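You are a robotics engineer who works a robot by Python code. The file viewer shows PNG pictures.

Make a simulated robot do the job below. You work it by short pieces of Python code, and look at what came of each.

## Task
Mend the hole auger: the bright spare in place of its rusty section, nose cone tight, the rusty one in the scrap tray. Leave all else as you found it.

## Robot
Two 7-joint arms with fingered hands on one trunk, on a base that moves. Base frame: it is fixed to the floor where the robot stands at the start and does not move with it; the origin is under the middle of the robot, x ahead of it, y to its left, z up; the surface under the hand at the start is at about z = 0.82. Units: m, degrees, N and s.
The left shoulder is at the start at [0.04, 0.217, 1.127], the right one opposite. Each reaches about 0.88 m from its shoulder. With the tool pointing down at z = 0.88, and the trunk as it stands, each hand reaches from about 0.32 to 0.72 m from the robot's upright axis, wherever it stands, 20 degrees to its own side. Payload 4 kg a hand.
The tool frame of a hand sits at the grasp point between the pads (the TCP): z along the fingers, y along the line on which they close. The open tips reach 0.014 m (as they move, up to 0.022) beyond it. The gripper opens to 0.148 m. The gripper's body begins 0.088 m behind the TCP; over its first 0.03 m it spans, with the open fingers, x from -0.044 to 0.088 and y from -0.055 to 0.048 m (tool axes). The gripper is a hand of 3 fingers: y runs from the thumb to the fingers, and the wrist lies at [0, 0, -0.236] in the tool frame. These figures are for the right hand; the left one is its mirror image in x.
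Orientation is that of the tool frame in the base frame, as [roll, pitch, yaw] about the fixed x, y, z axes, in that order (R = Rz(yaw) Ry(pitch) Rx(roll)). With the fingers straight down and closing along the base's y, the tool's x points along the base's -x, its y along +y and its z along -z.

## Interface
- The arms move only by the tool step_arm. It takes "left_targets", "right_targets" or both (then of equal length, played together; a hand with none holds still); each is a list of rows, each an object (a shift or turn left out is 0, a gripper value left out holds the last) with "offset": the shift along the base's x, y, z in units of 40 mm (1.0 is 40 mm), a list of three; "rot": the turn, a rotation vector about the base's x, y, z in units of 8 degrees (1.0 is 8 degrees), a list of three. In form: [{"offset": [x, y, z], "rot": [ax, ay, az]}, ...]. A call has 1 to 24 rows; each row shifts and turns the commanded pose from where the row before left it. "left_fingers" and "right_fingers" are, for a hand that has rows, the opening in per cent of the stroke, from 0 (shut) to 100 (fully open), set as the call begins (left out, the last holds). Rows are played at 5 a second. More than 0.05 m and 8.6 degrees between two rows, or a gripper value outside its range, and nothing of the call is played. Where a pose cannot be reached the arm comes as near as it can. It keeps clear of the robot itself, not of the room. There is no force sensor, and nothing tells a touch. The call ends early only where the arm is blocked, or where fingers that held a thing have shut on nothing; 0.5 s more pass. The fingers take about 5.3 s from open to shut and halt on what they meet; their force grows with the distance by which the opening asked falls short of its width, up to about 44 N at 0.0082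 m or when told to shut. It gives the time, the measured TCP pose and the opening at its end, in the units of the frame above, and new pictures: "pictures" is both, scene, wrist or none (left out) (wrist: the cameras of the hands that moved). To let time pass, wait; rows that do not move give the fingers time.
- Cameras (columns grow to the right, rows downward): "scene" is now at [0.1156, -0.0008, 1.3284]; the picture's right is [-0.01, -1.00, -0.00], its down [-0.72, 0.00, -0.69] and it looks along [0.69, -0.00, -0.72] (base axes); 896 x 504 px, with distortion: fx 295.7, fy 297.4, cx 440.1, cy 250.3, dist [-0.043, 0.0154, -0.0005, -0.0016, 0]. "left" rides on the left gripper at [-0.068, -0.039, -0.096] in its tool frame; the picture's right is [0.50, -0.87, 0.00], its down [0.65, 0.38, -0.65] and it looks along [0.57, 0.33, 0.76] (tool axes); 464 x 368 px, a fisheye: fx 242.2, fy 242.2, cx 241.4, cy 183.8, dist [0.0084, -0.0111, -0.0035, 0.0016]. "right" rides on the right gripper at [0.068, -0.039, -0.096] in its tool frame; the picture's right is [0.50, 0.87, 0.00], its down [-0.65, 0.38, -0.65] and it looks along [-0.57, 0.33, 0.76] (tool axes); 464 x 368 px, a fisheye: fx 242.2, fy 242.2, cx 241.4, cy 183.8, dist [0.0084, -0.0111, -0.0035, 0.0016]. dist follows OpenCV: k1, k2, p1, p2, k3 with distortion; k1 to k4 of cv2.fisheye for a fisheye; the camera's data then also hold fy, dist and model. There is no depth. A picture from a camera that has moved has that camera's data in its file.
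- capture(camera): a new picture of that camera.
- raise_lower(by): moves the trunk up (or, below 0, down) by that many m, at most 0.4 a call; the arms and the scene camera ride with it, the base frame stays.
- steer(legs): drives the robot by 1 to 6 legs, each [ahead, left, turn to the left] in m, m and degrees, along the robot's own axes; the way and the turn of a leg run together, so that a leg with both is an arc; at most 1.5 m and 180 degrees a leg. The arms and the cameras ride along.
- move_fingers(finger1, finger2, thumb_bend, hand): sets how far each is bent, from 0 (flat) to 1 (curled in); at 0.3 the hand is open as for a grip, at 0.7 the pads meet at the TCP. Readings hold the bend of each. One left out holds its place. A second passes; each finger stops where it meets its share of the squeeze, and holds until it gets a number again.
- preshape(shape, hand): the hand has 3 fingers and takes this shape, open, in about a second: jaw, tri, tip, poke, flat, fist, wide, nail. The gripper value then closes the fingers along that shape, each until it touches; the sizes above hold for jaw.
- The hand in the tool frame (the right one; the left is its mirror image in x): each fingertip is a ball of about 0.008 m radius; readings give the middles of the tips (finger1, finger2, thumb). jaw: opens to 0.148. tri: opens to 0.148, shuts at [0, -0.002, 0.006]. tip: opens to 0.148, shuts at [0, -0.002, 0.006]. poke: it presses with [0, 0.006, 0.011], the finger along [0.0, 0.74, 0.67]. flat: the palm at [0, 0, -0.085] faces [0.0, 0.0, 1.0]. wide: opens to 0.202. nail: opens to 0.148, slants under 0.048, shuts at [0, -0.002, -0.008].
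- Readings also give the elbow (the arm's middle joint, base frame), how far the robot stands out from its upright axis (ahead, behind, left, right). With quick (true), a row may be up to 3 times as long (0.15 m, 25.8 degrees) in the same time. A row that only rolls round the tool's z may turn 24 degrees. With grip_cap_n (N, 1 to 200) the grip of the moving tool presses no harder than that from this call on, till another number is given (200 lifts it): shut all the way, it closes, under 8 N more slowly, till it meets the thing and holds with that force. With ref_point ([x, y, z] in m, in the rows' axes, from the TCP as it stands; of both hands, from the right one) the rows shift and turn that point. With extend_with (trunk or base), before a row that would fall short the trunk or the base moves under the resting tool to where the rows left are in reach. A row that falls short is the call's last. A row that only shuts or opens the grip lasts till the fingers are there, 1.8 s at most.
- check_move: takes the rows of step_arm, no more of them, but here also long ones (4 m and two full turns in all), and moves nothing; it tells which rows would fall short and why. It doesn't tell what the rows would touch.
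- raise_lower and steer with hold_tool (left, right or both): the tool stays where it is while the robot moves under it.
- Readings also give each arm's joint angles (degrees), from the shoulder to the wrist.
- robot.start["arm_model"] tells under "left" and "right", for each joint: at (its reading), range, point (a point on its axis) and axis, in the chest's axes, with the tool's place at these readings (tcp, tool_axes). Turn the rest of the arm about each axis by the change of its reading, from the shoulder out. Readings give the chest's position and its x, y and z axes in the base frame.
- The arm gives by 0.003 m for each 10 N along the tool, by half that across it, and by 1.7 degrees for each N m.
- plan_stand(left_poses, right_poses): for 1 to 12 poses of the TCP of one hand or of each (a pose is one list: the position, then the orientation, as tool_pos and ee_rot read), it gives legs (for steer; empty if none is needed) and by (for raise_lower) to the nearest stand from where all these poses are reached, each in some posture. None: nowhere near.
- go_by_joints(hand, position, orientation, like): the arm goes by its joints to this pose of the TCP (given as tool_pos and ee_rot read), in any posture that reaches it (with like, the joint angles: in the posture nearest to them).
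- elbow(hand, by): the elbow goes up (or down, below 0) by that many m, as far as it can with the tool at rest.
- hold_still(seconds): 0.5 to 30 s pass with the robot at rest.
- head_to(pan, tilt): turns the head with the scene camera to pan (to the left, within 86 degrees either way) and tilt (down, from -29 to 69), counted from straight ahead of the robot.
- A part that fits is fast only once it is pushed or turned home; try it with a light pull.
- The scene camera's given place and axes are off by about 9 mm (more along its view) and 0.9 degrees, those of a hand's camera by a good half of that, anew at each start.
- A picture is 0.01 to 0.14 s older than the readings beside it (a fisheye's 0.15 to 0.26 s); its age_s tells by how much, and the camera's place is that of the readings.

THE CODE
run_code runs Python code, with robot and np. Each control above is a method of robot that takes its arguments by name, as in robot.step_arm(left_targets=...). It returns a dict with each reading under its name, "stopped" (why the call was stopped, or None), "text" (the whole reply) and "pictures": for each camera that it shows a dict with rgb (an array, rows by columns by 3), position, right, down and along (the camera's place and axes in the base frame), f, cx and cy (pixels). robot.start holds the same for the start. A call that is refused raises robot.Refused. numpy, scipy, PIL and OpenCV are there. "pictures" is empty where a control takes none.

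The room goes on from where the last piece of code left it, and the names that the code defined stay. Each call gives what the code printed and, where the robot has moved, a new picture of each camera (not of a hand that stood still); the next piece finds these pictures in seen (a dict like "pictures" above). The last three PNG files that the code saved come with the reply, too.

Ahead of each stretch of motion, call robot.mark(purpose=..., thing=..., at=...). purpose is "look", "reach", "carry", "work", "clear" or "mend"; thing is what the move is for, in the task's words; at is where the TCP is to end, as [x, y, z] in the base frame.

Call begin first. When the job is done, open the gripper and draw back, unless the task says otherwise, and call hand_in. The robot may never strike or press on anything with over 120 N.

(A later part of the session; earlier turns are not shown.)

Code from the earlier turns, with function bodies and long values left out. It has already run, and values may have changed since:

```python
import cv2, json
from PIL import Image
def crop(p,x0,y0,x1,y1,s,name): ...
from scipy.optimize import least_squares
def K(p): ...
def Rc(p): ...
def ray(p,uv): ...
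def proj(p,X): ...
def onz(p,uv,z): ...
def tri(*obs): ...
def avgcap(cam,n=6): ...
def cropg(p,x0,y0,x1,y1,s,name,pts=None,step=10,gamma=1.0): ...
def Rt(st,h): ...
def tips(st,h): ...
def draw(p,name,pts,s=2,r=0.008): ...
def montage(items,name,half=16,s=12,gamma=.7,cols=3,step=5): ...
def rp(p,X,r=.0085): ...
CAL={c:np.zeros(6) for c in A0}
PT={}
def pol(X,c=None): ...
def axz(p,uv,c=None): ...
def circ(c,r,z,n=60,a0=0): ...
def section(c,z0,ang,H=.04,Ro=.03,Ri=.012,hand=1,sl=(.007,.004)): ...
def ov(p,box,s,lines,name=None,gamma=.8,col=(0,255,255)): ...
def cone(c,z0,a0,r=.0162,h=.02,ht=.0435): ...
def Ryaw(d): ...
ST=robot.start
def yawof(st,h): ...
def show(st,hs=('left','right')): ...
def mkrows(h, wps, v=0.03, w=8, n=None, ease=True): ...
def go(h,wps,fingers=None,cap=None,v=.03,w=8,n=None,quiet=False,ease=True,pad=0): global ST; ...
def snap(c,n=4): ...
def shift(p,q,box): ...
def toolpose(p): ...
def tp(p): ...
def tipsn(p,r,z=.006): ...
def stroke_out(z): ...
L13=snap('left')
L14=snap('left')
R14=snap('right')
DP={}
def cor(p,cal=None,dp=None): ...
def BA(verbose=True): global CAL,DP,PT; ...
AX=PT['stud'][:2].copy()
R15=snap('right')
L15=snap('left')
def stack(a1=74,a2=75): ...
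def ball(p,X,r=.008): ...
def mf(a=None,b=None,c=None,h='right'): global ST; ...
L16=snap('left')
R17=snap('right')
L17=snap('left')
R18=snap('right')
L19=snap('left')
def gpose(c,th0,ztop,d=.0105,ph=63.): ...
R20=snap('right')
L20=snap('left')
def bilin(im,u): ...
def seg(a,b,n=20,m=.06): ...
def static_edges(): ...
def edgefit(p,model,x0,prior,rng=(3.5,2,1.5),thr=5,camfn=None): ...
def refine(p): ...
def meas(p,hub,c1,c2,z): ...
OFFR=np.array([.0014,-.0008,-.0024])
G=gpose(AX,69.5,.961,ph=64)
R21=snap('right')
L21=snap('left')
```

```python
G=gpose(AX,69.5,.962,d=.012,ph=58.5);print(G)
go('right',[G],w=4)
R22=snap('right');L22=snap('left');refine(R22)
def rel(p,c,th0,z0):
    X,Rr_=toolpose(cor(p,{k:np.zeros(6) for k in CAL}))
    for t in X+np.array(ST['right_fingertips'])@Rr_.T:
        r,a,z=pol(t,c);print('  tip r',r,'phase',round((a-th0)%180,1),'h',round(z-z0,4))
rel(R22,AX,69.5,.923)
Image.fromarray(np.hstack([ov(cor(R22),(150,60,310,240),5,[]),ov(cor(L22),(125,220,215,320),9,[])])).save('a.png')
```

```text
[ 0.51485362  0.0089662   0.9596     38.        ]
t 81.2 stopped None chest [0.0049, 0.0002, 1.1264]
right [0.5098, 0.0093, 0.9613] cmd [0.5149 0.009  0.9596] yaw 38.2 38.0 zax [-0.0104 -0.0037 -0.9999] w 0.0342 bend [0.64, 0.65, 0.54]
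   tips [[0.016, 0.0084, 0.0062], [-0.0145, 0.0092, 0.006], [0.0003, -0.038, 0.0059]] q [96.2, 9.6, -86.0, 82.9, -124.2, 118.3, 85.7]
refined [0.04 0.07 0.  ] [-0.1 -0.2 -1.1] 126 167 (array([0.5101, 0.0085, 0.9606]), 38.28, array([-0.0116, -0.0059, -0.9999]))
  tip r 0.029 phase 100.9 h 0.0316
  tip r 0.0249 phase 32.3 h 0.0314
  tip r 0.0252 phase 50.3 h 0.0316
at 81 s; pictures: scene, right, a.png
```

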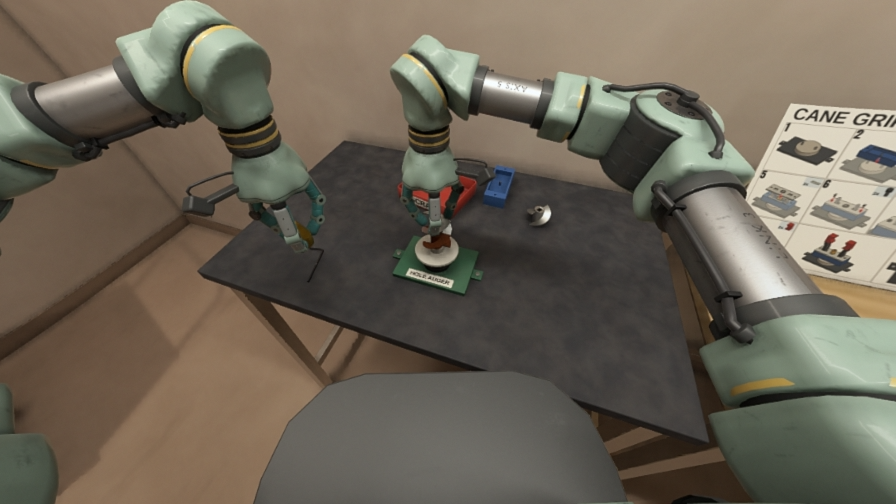

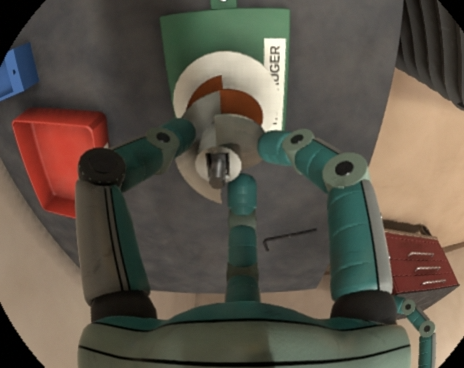

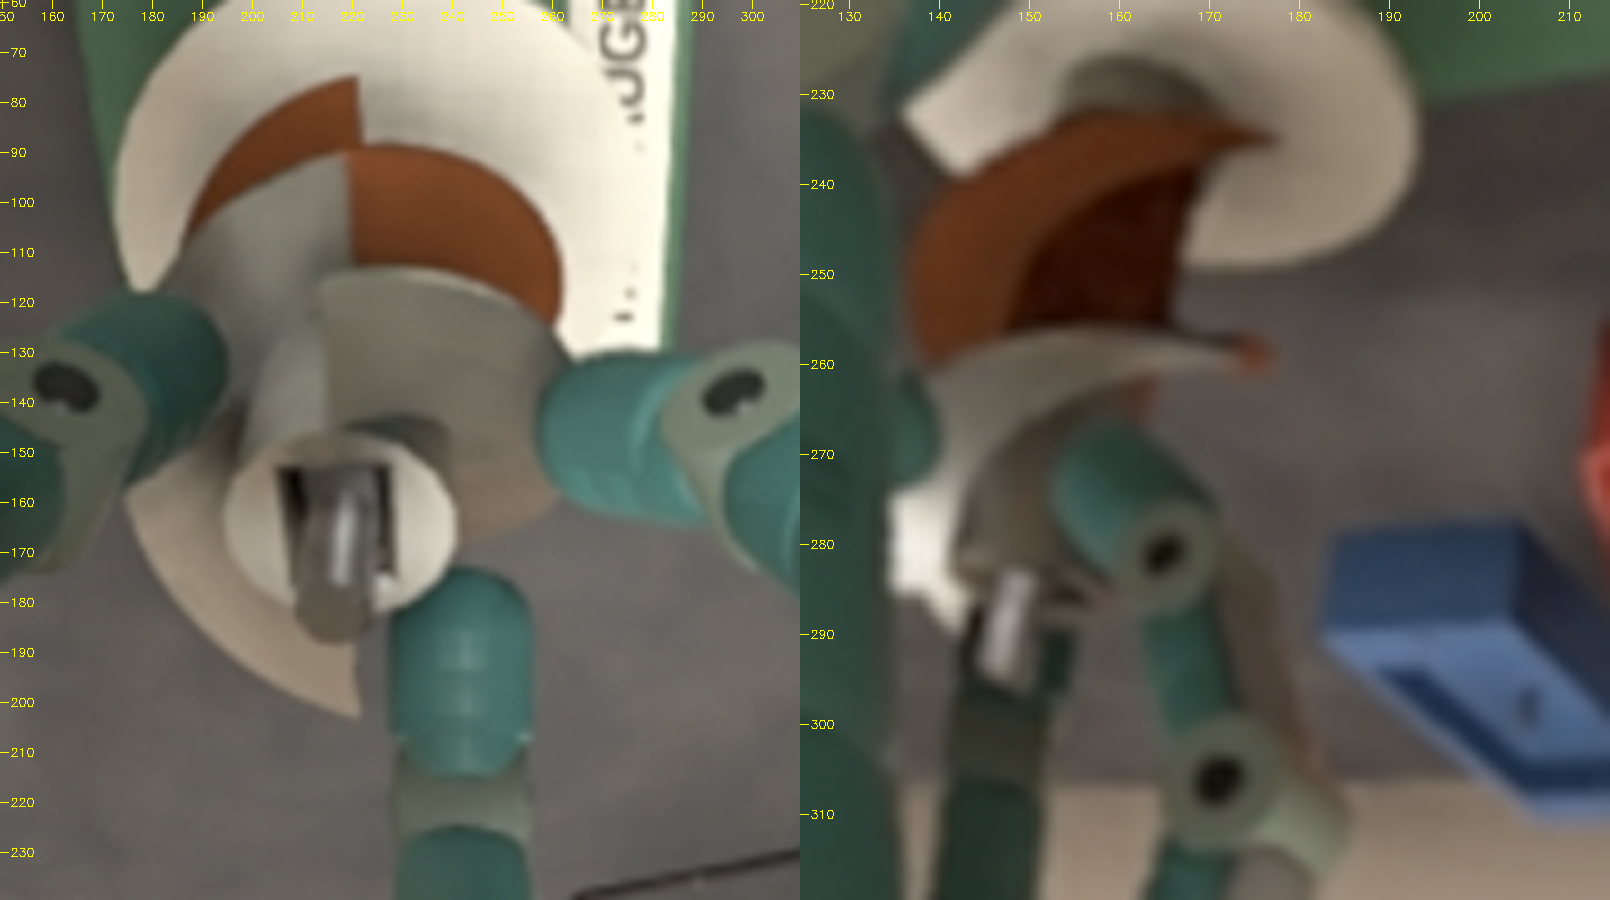

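```python
for a,n in((L14,'14'),(L15,'15'),(L16,'16'),(L17,'17'),(L19,'19'),(L20,'20'),(L21,'21'),(L22,'22')):
    print(n,shift(L14,a,(295,70,365,148)).round(2),shift(L14,a,(150,205,200,250)).round(2),a['st']['chest position'],a['st']['chest axes'][0],a['st']['right_joint angles'],a['st']['right_fingertips'])
print(R18['st']['right_fingertips'],R18['st']['right_bend'])
meas(R21,(218.7,162.5),(219.5,113),(219,202),.961);print(onz(cor(R21),(217.3,182.3),.977))
meas(R22,(217.5,164.5),(213.3,116.5),(221.7,203.2),.961);print(onz(cor(R22),(216,183.8),.977))
S22=snap('scene',8);refine(S22)
Image.fromarray(np.hstack([ov(cor(S22),(405,190,465,250),12,m) for m in (stack(71,69),[])])).save('a.png')
Image.fromarray(np.hstack([ov(cor(R22),(200,105,300,215),8,m) for m in (section(AX,.923,69,H=.038,Ro=.029,Ri=.0125),[])])).save('b.png')
```

```text
14 [0. 0.] [0. 0.] [0.0055, 0.0019, 1.1258] [1.0, 0.0, -0.005] [108.2, 9.6, -95.3, 79.2, -108.5, 111.5, -11.0] [[0.037, 0.0217, 0.0059], [-0.0369, 0.0215, 0.0053], [-0.0003, -0.0431, 0.0057]]
15 [ 0.06 -0.03] [0.15 0.  ] [0.0055, 0.0019, 1.1258] [1.0, 0.0, -0.005] [103.1, 10.3, -96.6, 82.1, -110.6, 106.5, -10.2] [[0.037, 0.0217, 0.0059], [-0.0369, 0.0215, 0.0053], [-0.0003, -0.0431, 0.0057]]
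16 [ 0.   -0.02] [0.14 0.01] [0.0055, 0.0019, 1.1258] [1.0, 0.0, -0.005] [103.1, 10.3, -96.6, 82.0, -110.6, 106.5, -10.3] [[0.0237, 0.0139, 0.0059], [-0.0244, 0.0142, 0.0067], [-0.0003, -0.0431, 0.0057]]
17 [-0.42  0.37] [-0.49  0.12] [0.0069, 0.003, 1.1253] [1.0, 0.0003, -0.0056] [103.3, 10.2, -96.4, 81.7, -110.6, 106.4, -10.5] [[0.0168, 0.0108, 0.0099], [-0.0172, 0.0094, 0.01], [-0.0001, -0.0292, 0.0078]]
19 [-0.24  0.14] [-0.18 -0.03] [0.0053, -0.0007, 1.1245] [1.0, 0.0001, -0.0051] [105.0, 9.8, -95.1, 80.3, -110.6, 109.5, -12.7] [[0.0107, 0.0065, 0.0066], [-0.0103, 0.0074, 0.0093], [0.0, -0.0296, 0.0052]]
20 [0.05 0.02] [ 0.05 -0.11] [0.0052, 0.0012, 1.1266] [1.0, 0.0, -0.005] [99.6, 9.7, -86.4, 82.2, -121.8, 119.0, 75.3] [[0.0331, 0.0186, 0.0059], [-0.0326, 0.0176, 0.0054], [0.0003, -0.038, 0.0059]]
21 [0.15 0.08] [ 0.38 -0.17] [0.0046, 0.0007, 1.1264] [1.0, 0.0, -0.0038] [96.4, 9.8, -86.4, 83.2, -123.3, 117.5, 80.6] [[0.0161, 0.0102, 0.0074], [-0.0145, 0.0092, 0.006], [0.0003, -0.038, 0.0059]]
22 [ 0.43 -0.16] [ 0.55 -0.28] [0.0049, 0.0002, 1.1264] [1.0, -0.0002, -0.0039] [96.2, 9.6, -86.0, 82.9, -124.2, 118.3, 85.7] [[0.016, 0.0084, 0.0062], [-0.0145, 0.0092, 0.006], [0.0003, -0.038, 0.0059]]
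[[0.0176, 0.0097, 0.0101], [-0.0181, 0.0112, 0.0098], [0.0007, -0.0234, 0.0041]] [0.62, 0.61, 0.6]
hub [0.5217 0.0004 0.961 ] mid [0.5217 0.001  0.961 ] dia 0.0593 ang 70.2
[0.52149275 0.00074972 0.977     ]
hub [0.5215 0.0009 0.961 ] mid [0.5216 0.0016 0.961 ] dia 0.0582 ang 69.2
[0.5212045  0.00102509 0.977     ]
at 81 s; pictures: a.png, b.png
```

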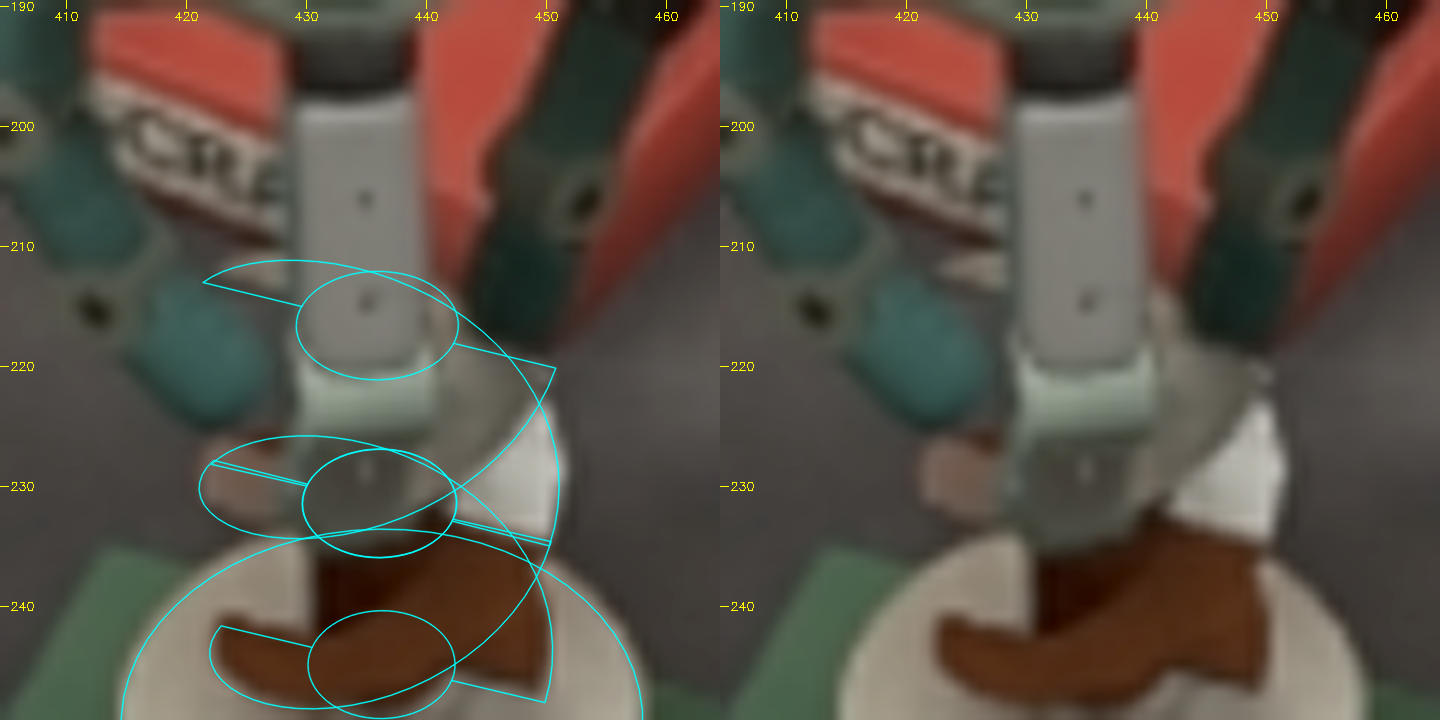

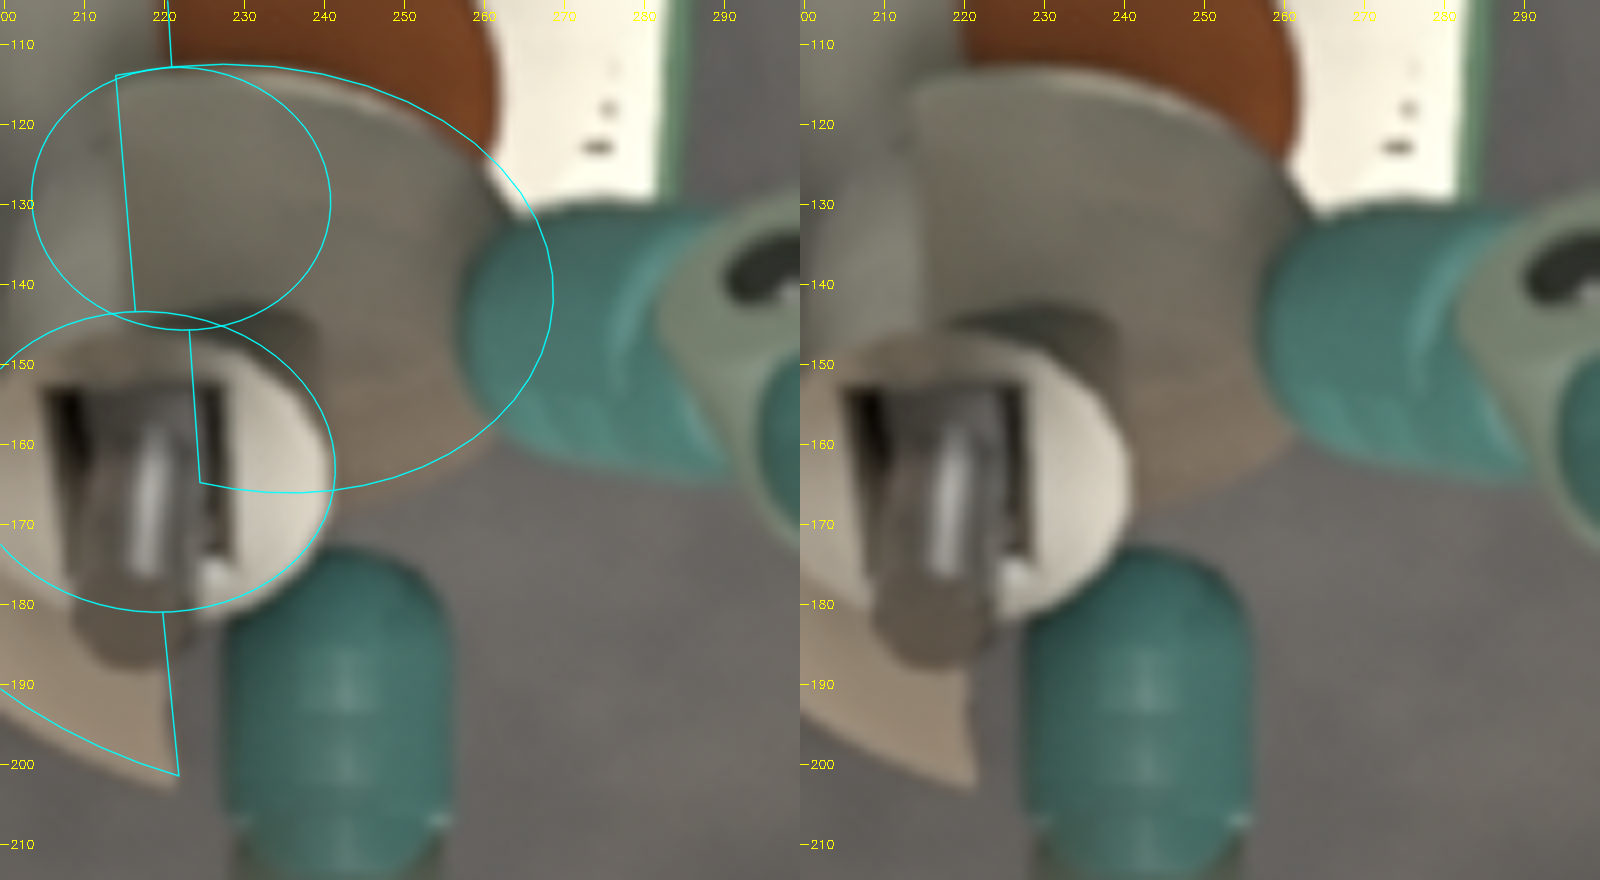

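```python
G[2]+=.0025
go('right',[G])
R23=snap('right');L23=snap('left');refine(R23);rel(R23,AX,69.5,.9245)
print(shift(L14,L23,(295,70,365,148)).round(2),shift(L14,L23,(150,205,200,250)).round(2))
Image.fromarray(np.hstack([ov(cor(R23),(150,60,310,240),5,[]),ov(cor(L23),(125,220,215,320),9,[])])).save('a.png')
```

```text
t 82.3 stopped None chest [0.0054, 0.0004, 1.127]
right [0.5117, 0.0097, 0.963] cmd [0.5149 0.009  0.9621] yaw 37.9 38.0 zax [-0.0073  0.0009 -1.    ] w 0.0341 bend [0.63, 0.65, 0.54]
   tips [[0.0165, 0.0076, 0.0073], [-0.0145, 0.0092, 0.006], [0.0003, -0.038, 0.0059]] q [96.2, 9.6, -85.7, 83.3, -124.3, 118.2, 86.5]
refined [ 0.04  0.07 -0.06] [-1.2 -0.3 -0.7] 116 159 (array([0.5103, 0.0098, 0.9617]), 37.85, array([-0.0067, -0.002 , -1.    ]))
  tip r 0.0288 phase 99.9 h 0.0301
  tip r 0.0261 phase 31.1 h 0.0312
  tip r 0.0242 phase 51.5 h 0.0312
[-0.04  0.18] [ 0.1  -0.06]
at 82 s; pictures: scene, a.png
```

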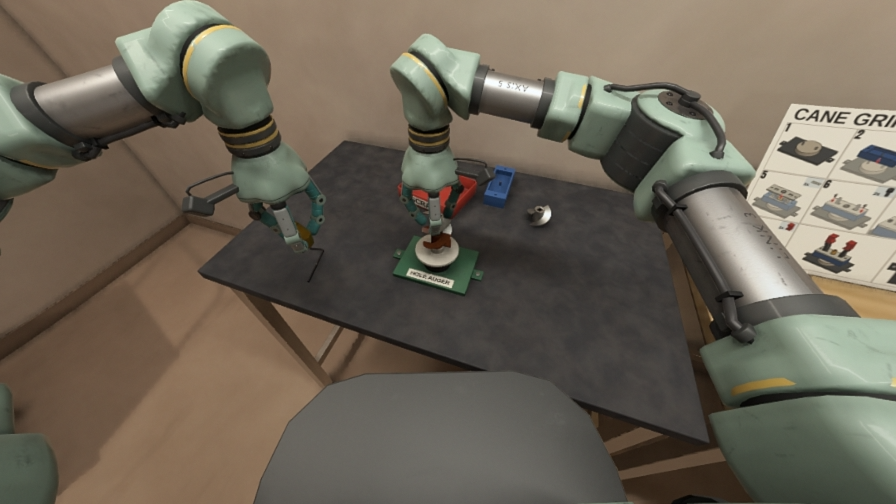

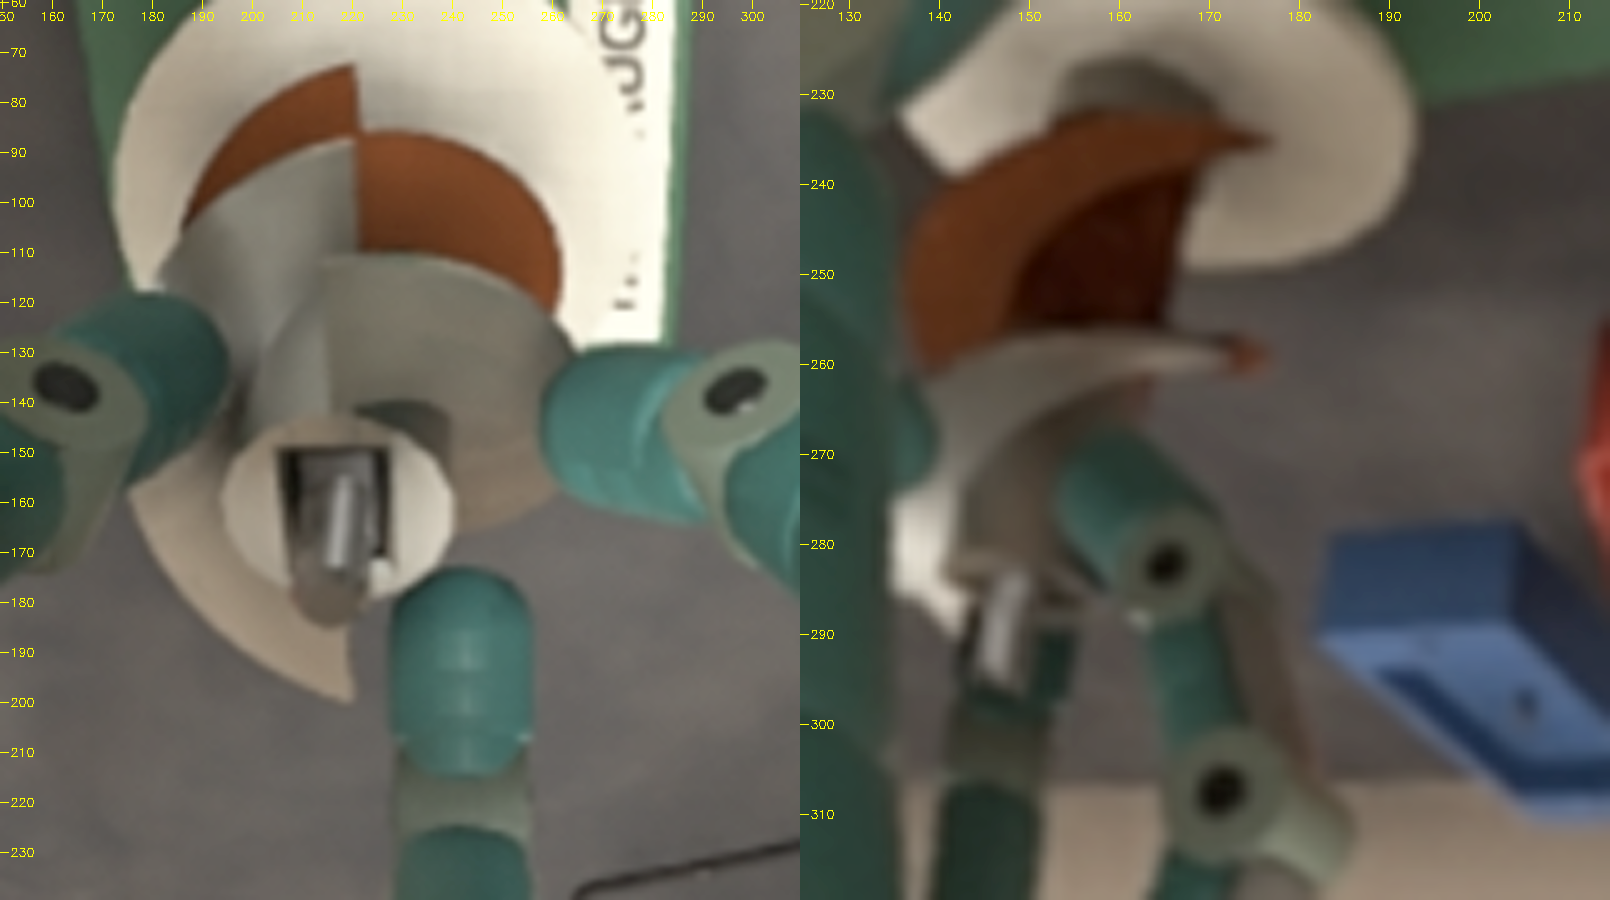

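```python
G[2]+=.0035
go('right',[G])
R24=snap('right');L24=snap('left');refine(R24);rel(R24,AX,69.5,.9245)
print(shift(L14,L24,(295,70,365,148)).round(2),shift(L14,L24,(150,205,200,250)).round(2))
Image.fromarray(np.hstack([ov(cor(R24),(150,60,310,240),5,[]),ov(cor(L24),(125,220,215,320),9,[])])).save('a.png')
```

```text
t 83.3 stopped None chest [0.0065, 0.002, 1.126]
right [0.5134, 0.0109, 0.9674] cmd [0.5149 0.009  0.9656] yaw 37.8 38.0 zax [-0.0024  0.0003 -1.    ] w 0.0308 bend [0.69, 0.65, 0.54]
   tips [[0.009, 0.0068, 0.0035], [-0.0145, 0.0092, 0.006], [0.0003, -0.038, 0.0059]] q [96.8, 9.6, -85.6, 82.9, -124.1, 118.4, 86.1]
refined [0.09 0.05 0.02] [-0.4 -1.8 -2. ] 130 164 (array([0.5134, 0.0098, 0.9665]), 37.84, array([-0.0028, -0.001 , -1.    ]))
  tip r 0.0209 phase 84.1 h 0.0385
  tip r 0.0257 phase 24.3 h 0.036
  tip r 0.0259 phase 57.4 h 0.0361
[-0.14  0.04] [ 0.04 -0.06]
at 83 s; pictures: scene, right, a.png
```

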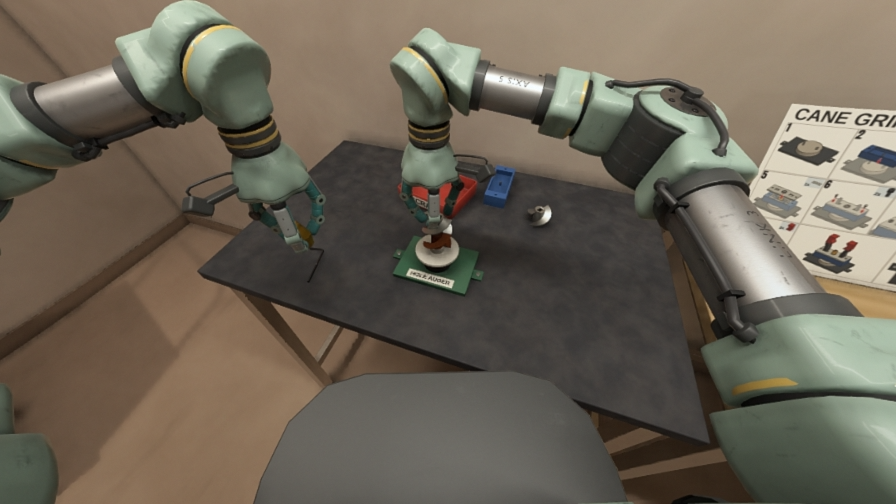

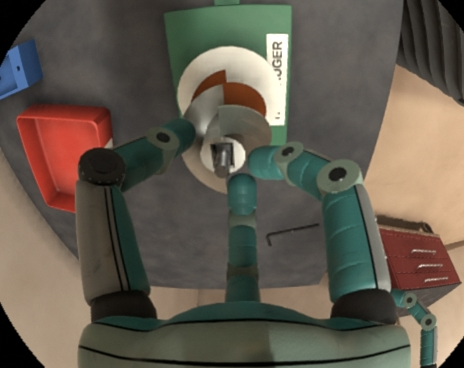

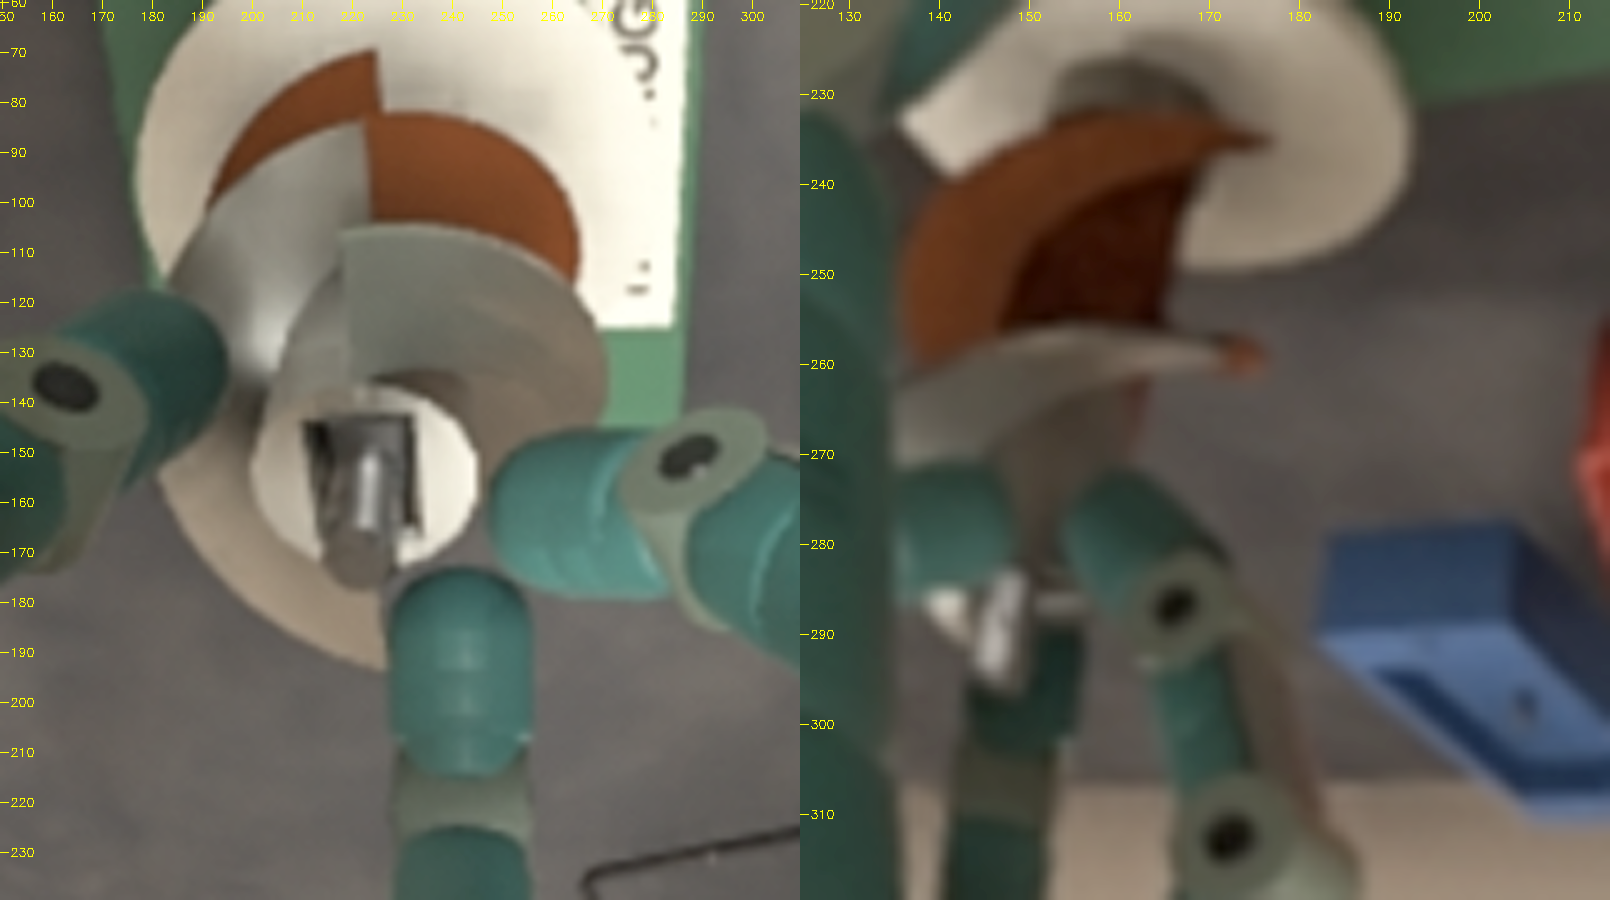

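```python
mf(.668,.668,.555)
G[2]=.9610
go('right',[G])
R25=snap('right');L25=snap('left');refine(R25);rel(R25,AX,69.5,.9245)
print(shift(L14,L25,(295,70,365,148)).round(2),shift(L14,L25,(150,205,200,250)).round(2))
Image.fromarray(np.hstack([ov(cor(R25),(150,60,310,240),5,[]),ov(cor(L25),(125,220,215,320),9,[])])).save('a.png')
```

```text
stopped None bend [0.66, 0.66, 0.55] r [0.0158 0.0162 0.0364] z [0.0059 0.0054 0.006 ] [0.513, 0.0106, 0.9675]
t 85.0 stopped None chest [0.0064, 0.0019, 1.126]
right [0.5127, 0.0102, 0.9639] cmd [0.5149 0.009  0.961 ] yaw 37.8 38.0 zax [-0.0049  0.0006 -1.    ] w 0.031 bend [0.66, 0.66, 0.55]
   tips [[0.0136, 0.008, 0.0059], [-0.0145, 0.0073, 0.0054], [0.0002, -0.0364, 0.006]] q [96.3, 9.6, -85.7, 83.0, -124.3, 118.1, 86.3]
refined [-0.04  0.11 -0.  ] [ 0.7 -0.2 -3.1] 123 156 (array([0.5126, 0.0101, 0.9644]), 37.82, array([-0.0035, -0.0005, -1.    ]))
  tip r 0.0251 phase 92.5 h 0.0341
  tip r 0.0245 phase 23.4 h 0.0345
  tip r 0.0237 phase 56.6 h 0.0339
[ 0.04 -0.01] [ 0.25 -0.04]
at 85 s; pictures: scene, right, a.png
```

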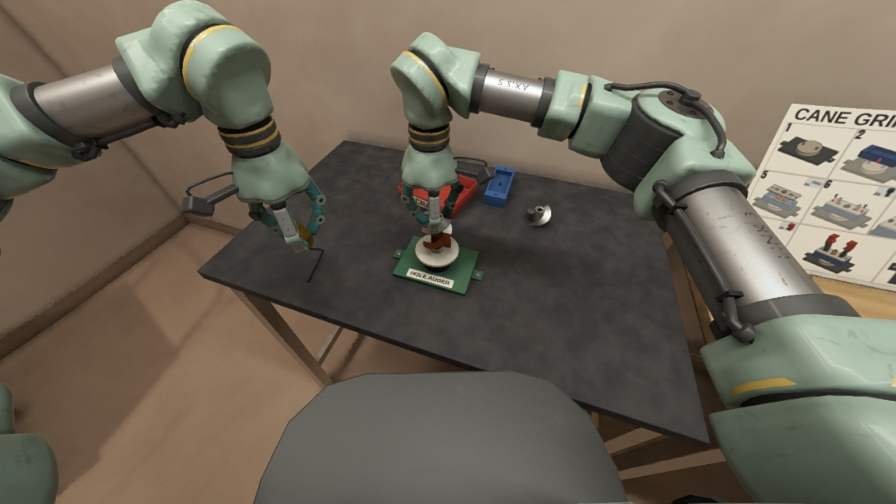

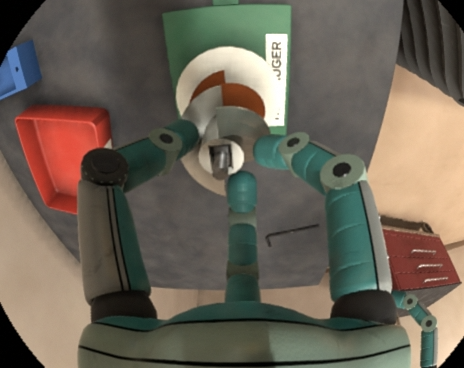

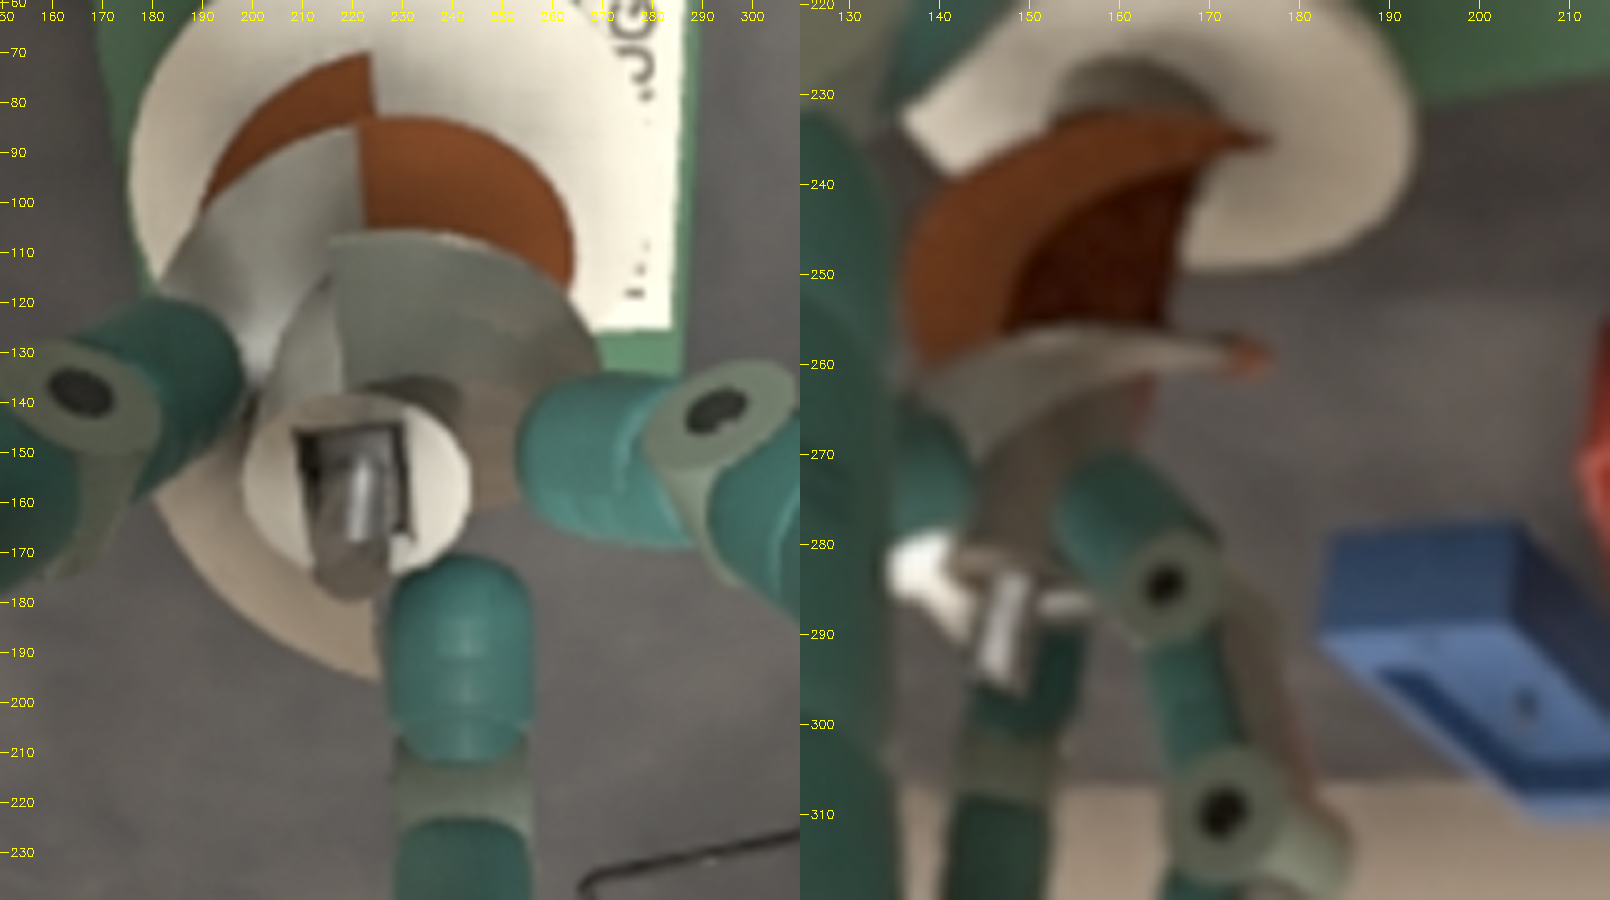

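```python
G[2]=.9592;G[0]+=.0004
go('right',[G],cap=14)
R26=snap('right');refine(R26);rel(R26,AX,69.5,.9245)
mf(.73,.73,.63)
R27=snap('right');L27=snap('left');refine(R27);rel(R27,AX,69.5,.9245)
print(shift(L14,L27,(295,70,365,148)).round(2),shift(L14,L27,(150,205,200,250)).round(2))
Image.fromarray(np.hstack([ov(cor(R27),(150,60,310,240),5,[]),ov(cor(L27),(125,220,215,320),9,[])])).save('a.png')
```

```text
t 85.7 stopped None chest [0.0051, 0.0023, 1.1268]
right [0.5141, 0.0104, 0.9616] cmd [0.5153 0.009  0.9592] yaw 37.8 38.0 zax [-0.0049  0.0006 -1.    ] w 0.031 bend [0.66, 0.66, 0.55]
   tips [[0.0136, 0.008, 0.0059], [-0.0145, 0.0073, 0.0054], [0.0002, -0.0364, 0.006]] q [96.2, 9.7, -85.7, 83.0, -124.3, 117.9, 86.3]
refined [0.01 0.1  0.03] [ 0.7 -0.5 -1.6] 124 153 (array([0.5128, 0.0092, 0.9614]), 37.87, array([-0.0036,  0.0011, -1.    ]))
  tip r 0.0247 phase 94.3 h 0.0311
  tip r 0.0236 phase 23.2 h 0.0315
  tip r 0.0244 phase 55.8 h 0.0308
stopped None bend [0.68, 0.7, 0.62] r [0.0107 0.01   0.0283] z [0.0065 0.0045 0.0079] [0.5151, 0.0092, 0.961]
refined [-0.02  0.02  0.03] [0.1 0.1 0.2] 136 163 (array([0.5146, 0.0086, 0.9615]), 37.75, array([-0.0025, -0.0007, -1.    ]))
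  tip r 0.0184 phase 87.2 h 0.0305
  tip r 0.0185 phase 33.7 h 0.0325
  tip r 0.0179 phase 60.2 h 0.0291
[ 0.22 -0.24] [ 0.15 -0.17]
at 87 s; pictures: scene, right, a.png
```

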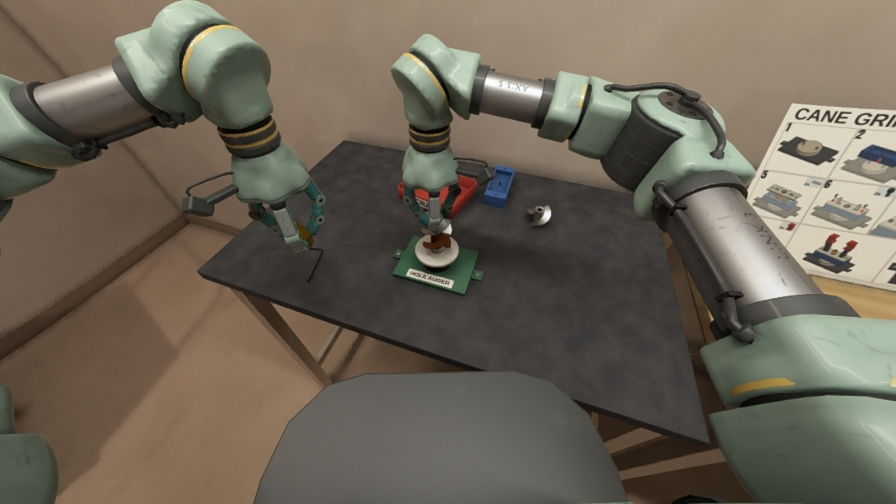

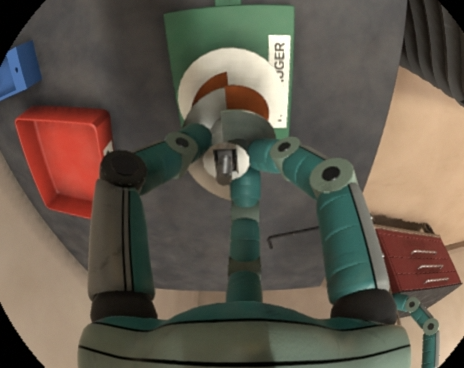

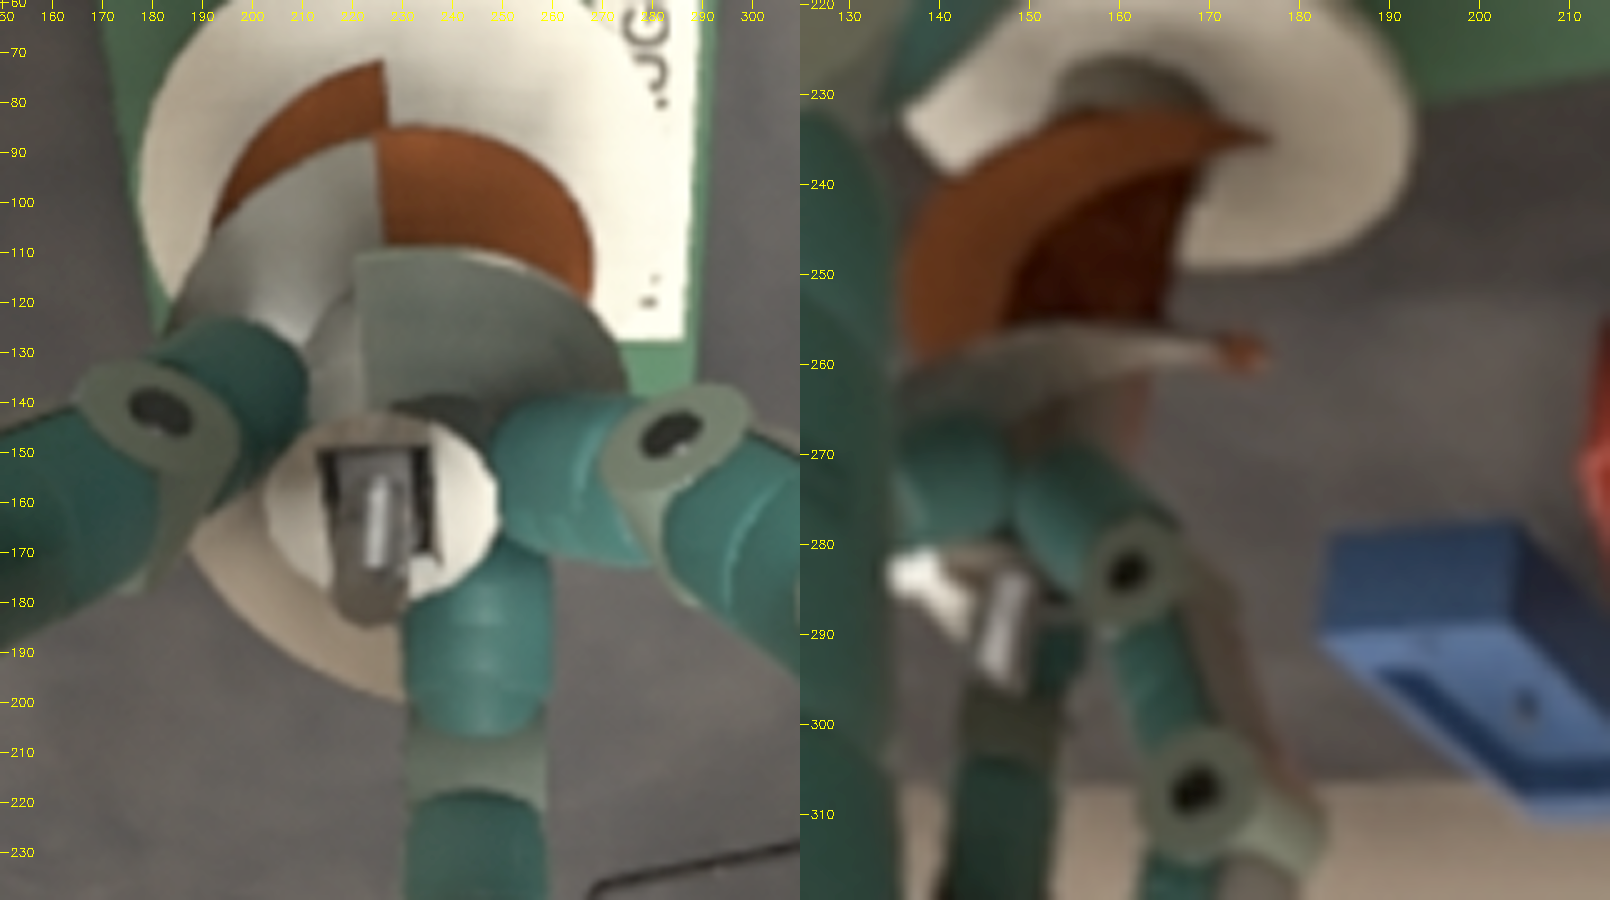

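```python
robot.mark(purpose='carry',thing='upper bright section',at=[.48,-.20,.858])
G[0]+=.0005;G[1]-=.0005
go('right',[(G[0],G[1],.985,G[3])],v=.007)
R28=snap('right');L28=snap('left');refine(R28)
Image.fromarray(np.hstack([ov(cor(R28),(150,60,310,240),5,[]),ov(cor(L28),(125,230,215,330),9,[])])).save('a.png')
```

```text
t 88.3 stopped None chest [0.0063, 0.0016, 1.1267]
right [0.5148, 0.0085, 0.9855] cmd [0.5158 0.0085 0.985 ] yaw 37.7 38.0 zax [-0.0038 -0.0008 -1.    ] w 0.0201 bend [0.68, 0.7, 0.62]
   tips [[0.0095, 0.0067, 0.0061], [-0.0081, 0.0062, 0.0052], [0.0, -0.0272, 0.008]] q [98.9, 9.4, -85.6, 81.8, -122.9, 119.6, 84.8]
refined [0.04 0.08 0.01] [ 0.1 -1.6 -0.1] 131 154 (array([0.5144, 0.0086, 0.9838]), 37.82, array([-0.0049, -0.002 , -1.    ]))
at 88 s; pictures: scene, right, a.png
```

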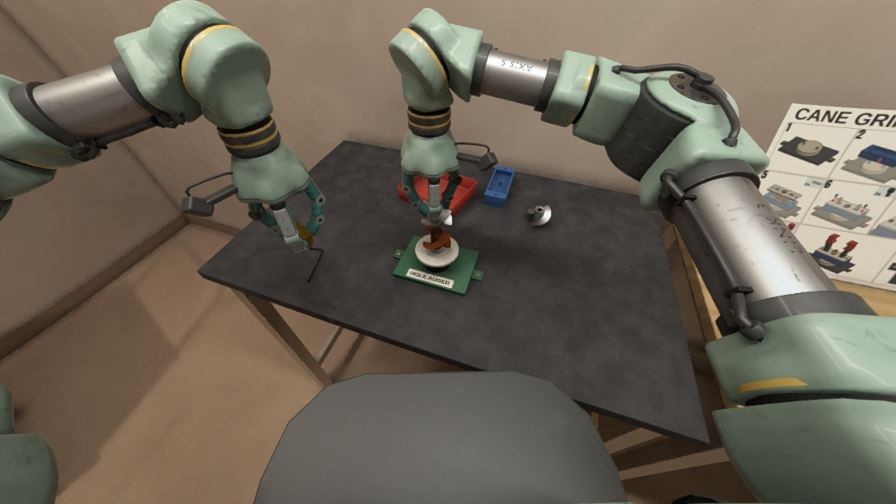

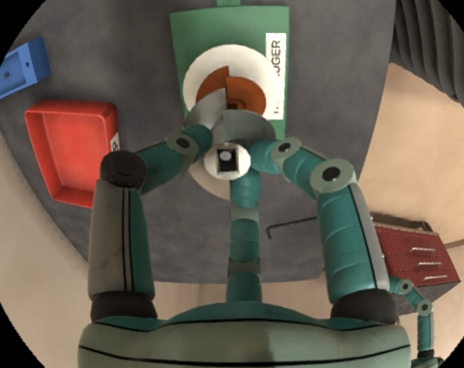

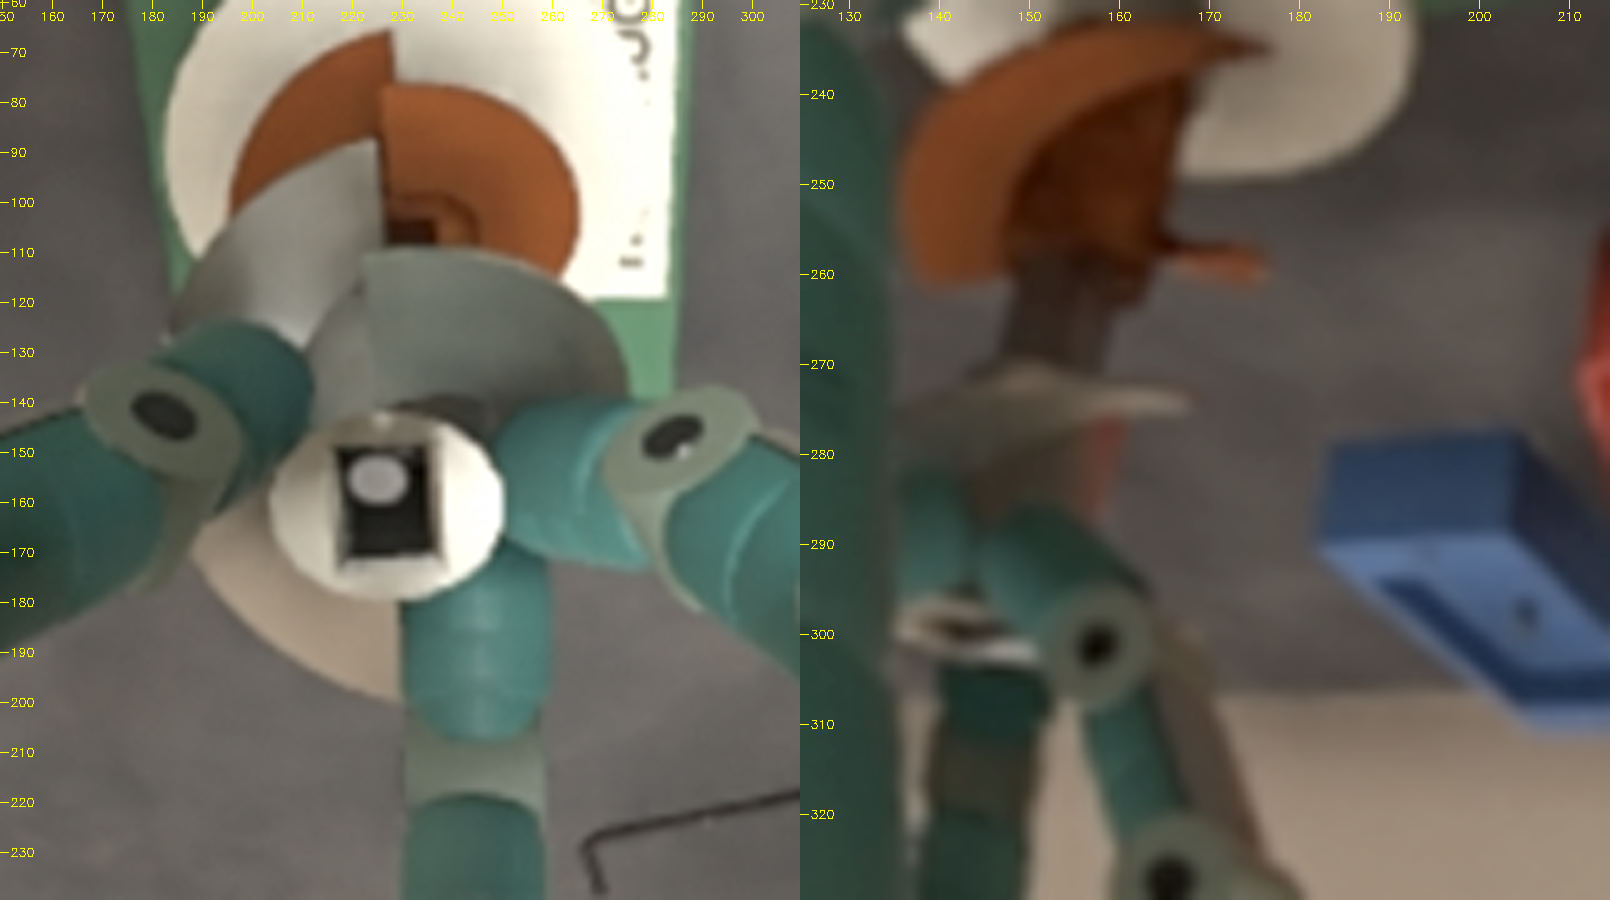

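```python
go('right',[(G[0],G[1],1.03,G[3])],v=.01)
R29=snap('right');L29=snap('left');S29=snap('scene');refine(R29)
Image.fromarray(np.hstack([ov(cor(R29),(150,60,310,240),5,[]),ov(cor(L29),(115,260,205,360),9,[])])).save('a.png')
ov(cor(S29),(400,165,470,255),10,[],'b.png')
```

```text
t 90.1 stopped None chest [0.006, 0.002, 1.1267]
right [0.514, 0.0109, 1.0308] cmd [0.5158 0.0085 1.03  ] yaw 37.8 38.0 zax [-0.0049  0.0006 -1.    ] w 0.02 bend [0.68, 0.69, 0.62]
   tips [[0.0095, 0.0067, 0.0061], [-0.0085, 0.0073, 0.0056], [0.0, -0.0272, 0.008]] q [104.2, 8.7, -85.4, 78.6, -120.1, 122.9, 81.1]
refined [0.   0.07 0.02] [0.3 0.2 0.7] 140 156 (array([0.5136, 0.0096, 1.0306]), 37.81, array([-0.0054,  0.0008, -1.    ]))
at 90 s; pictures: scene, right, a.png, b.png
```

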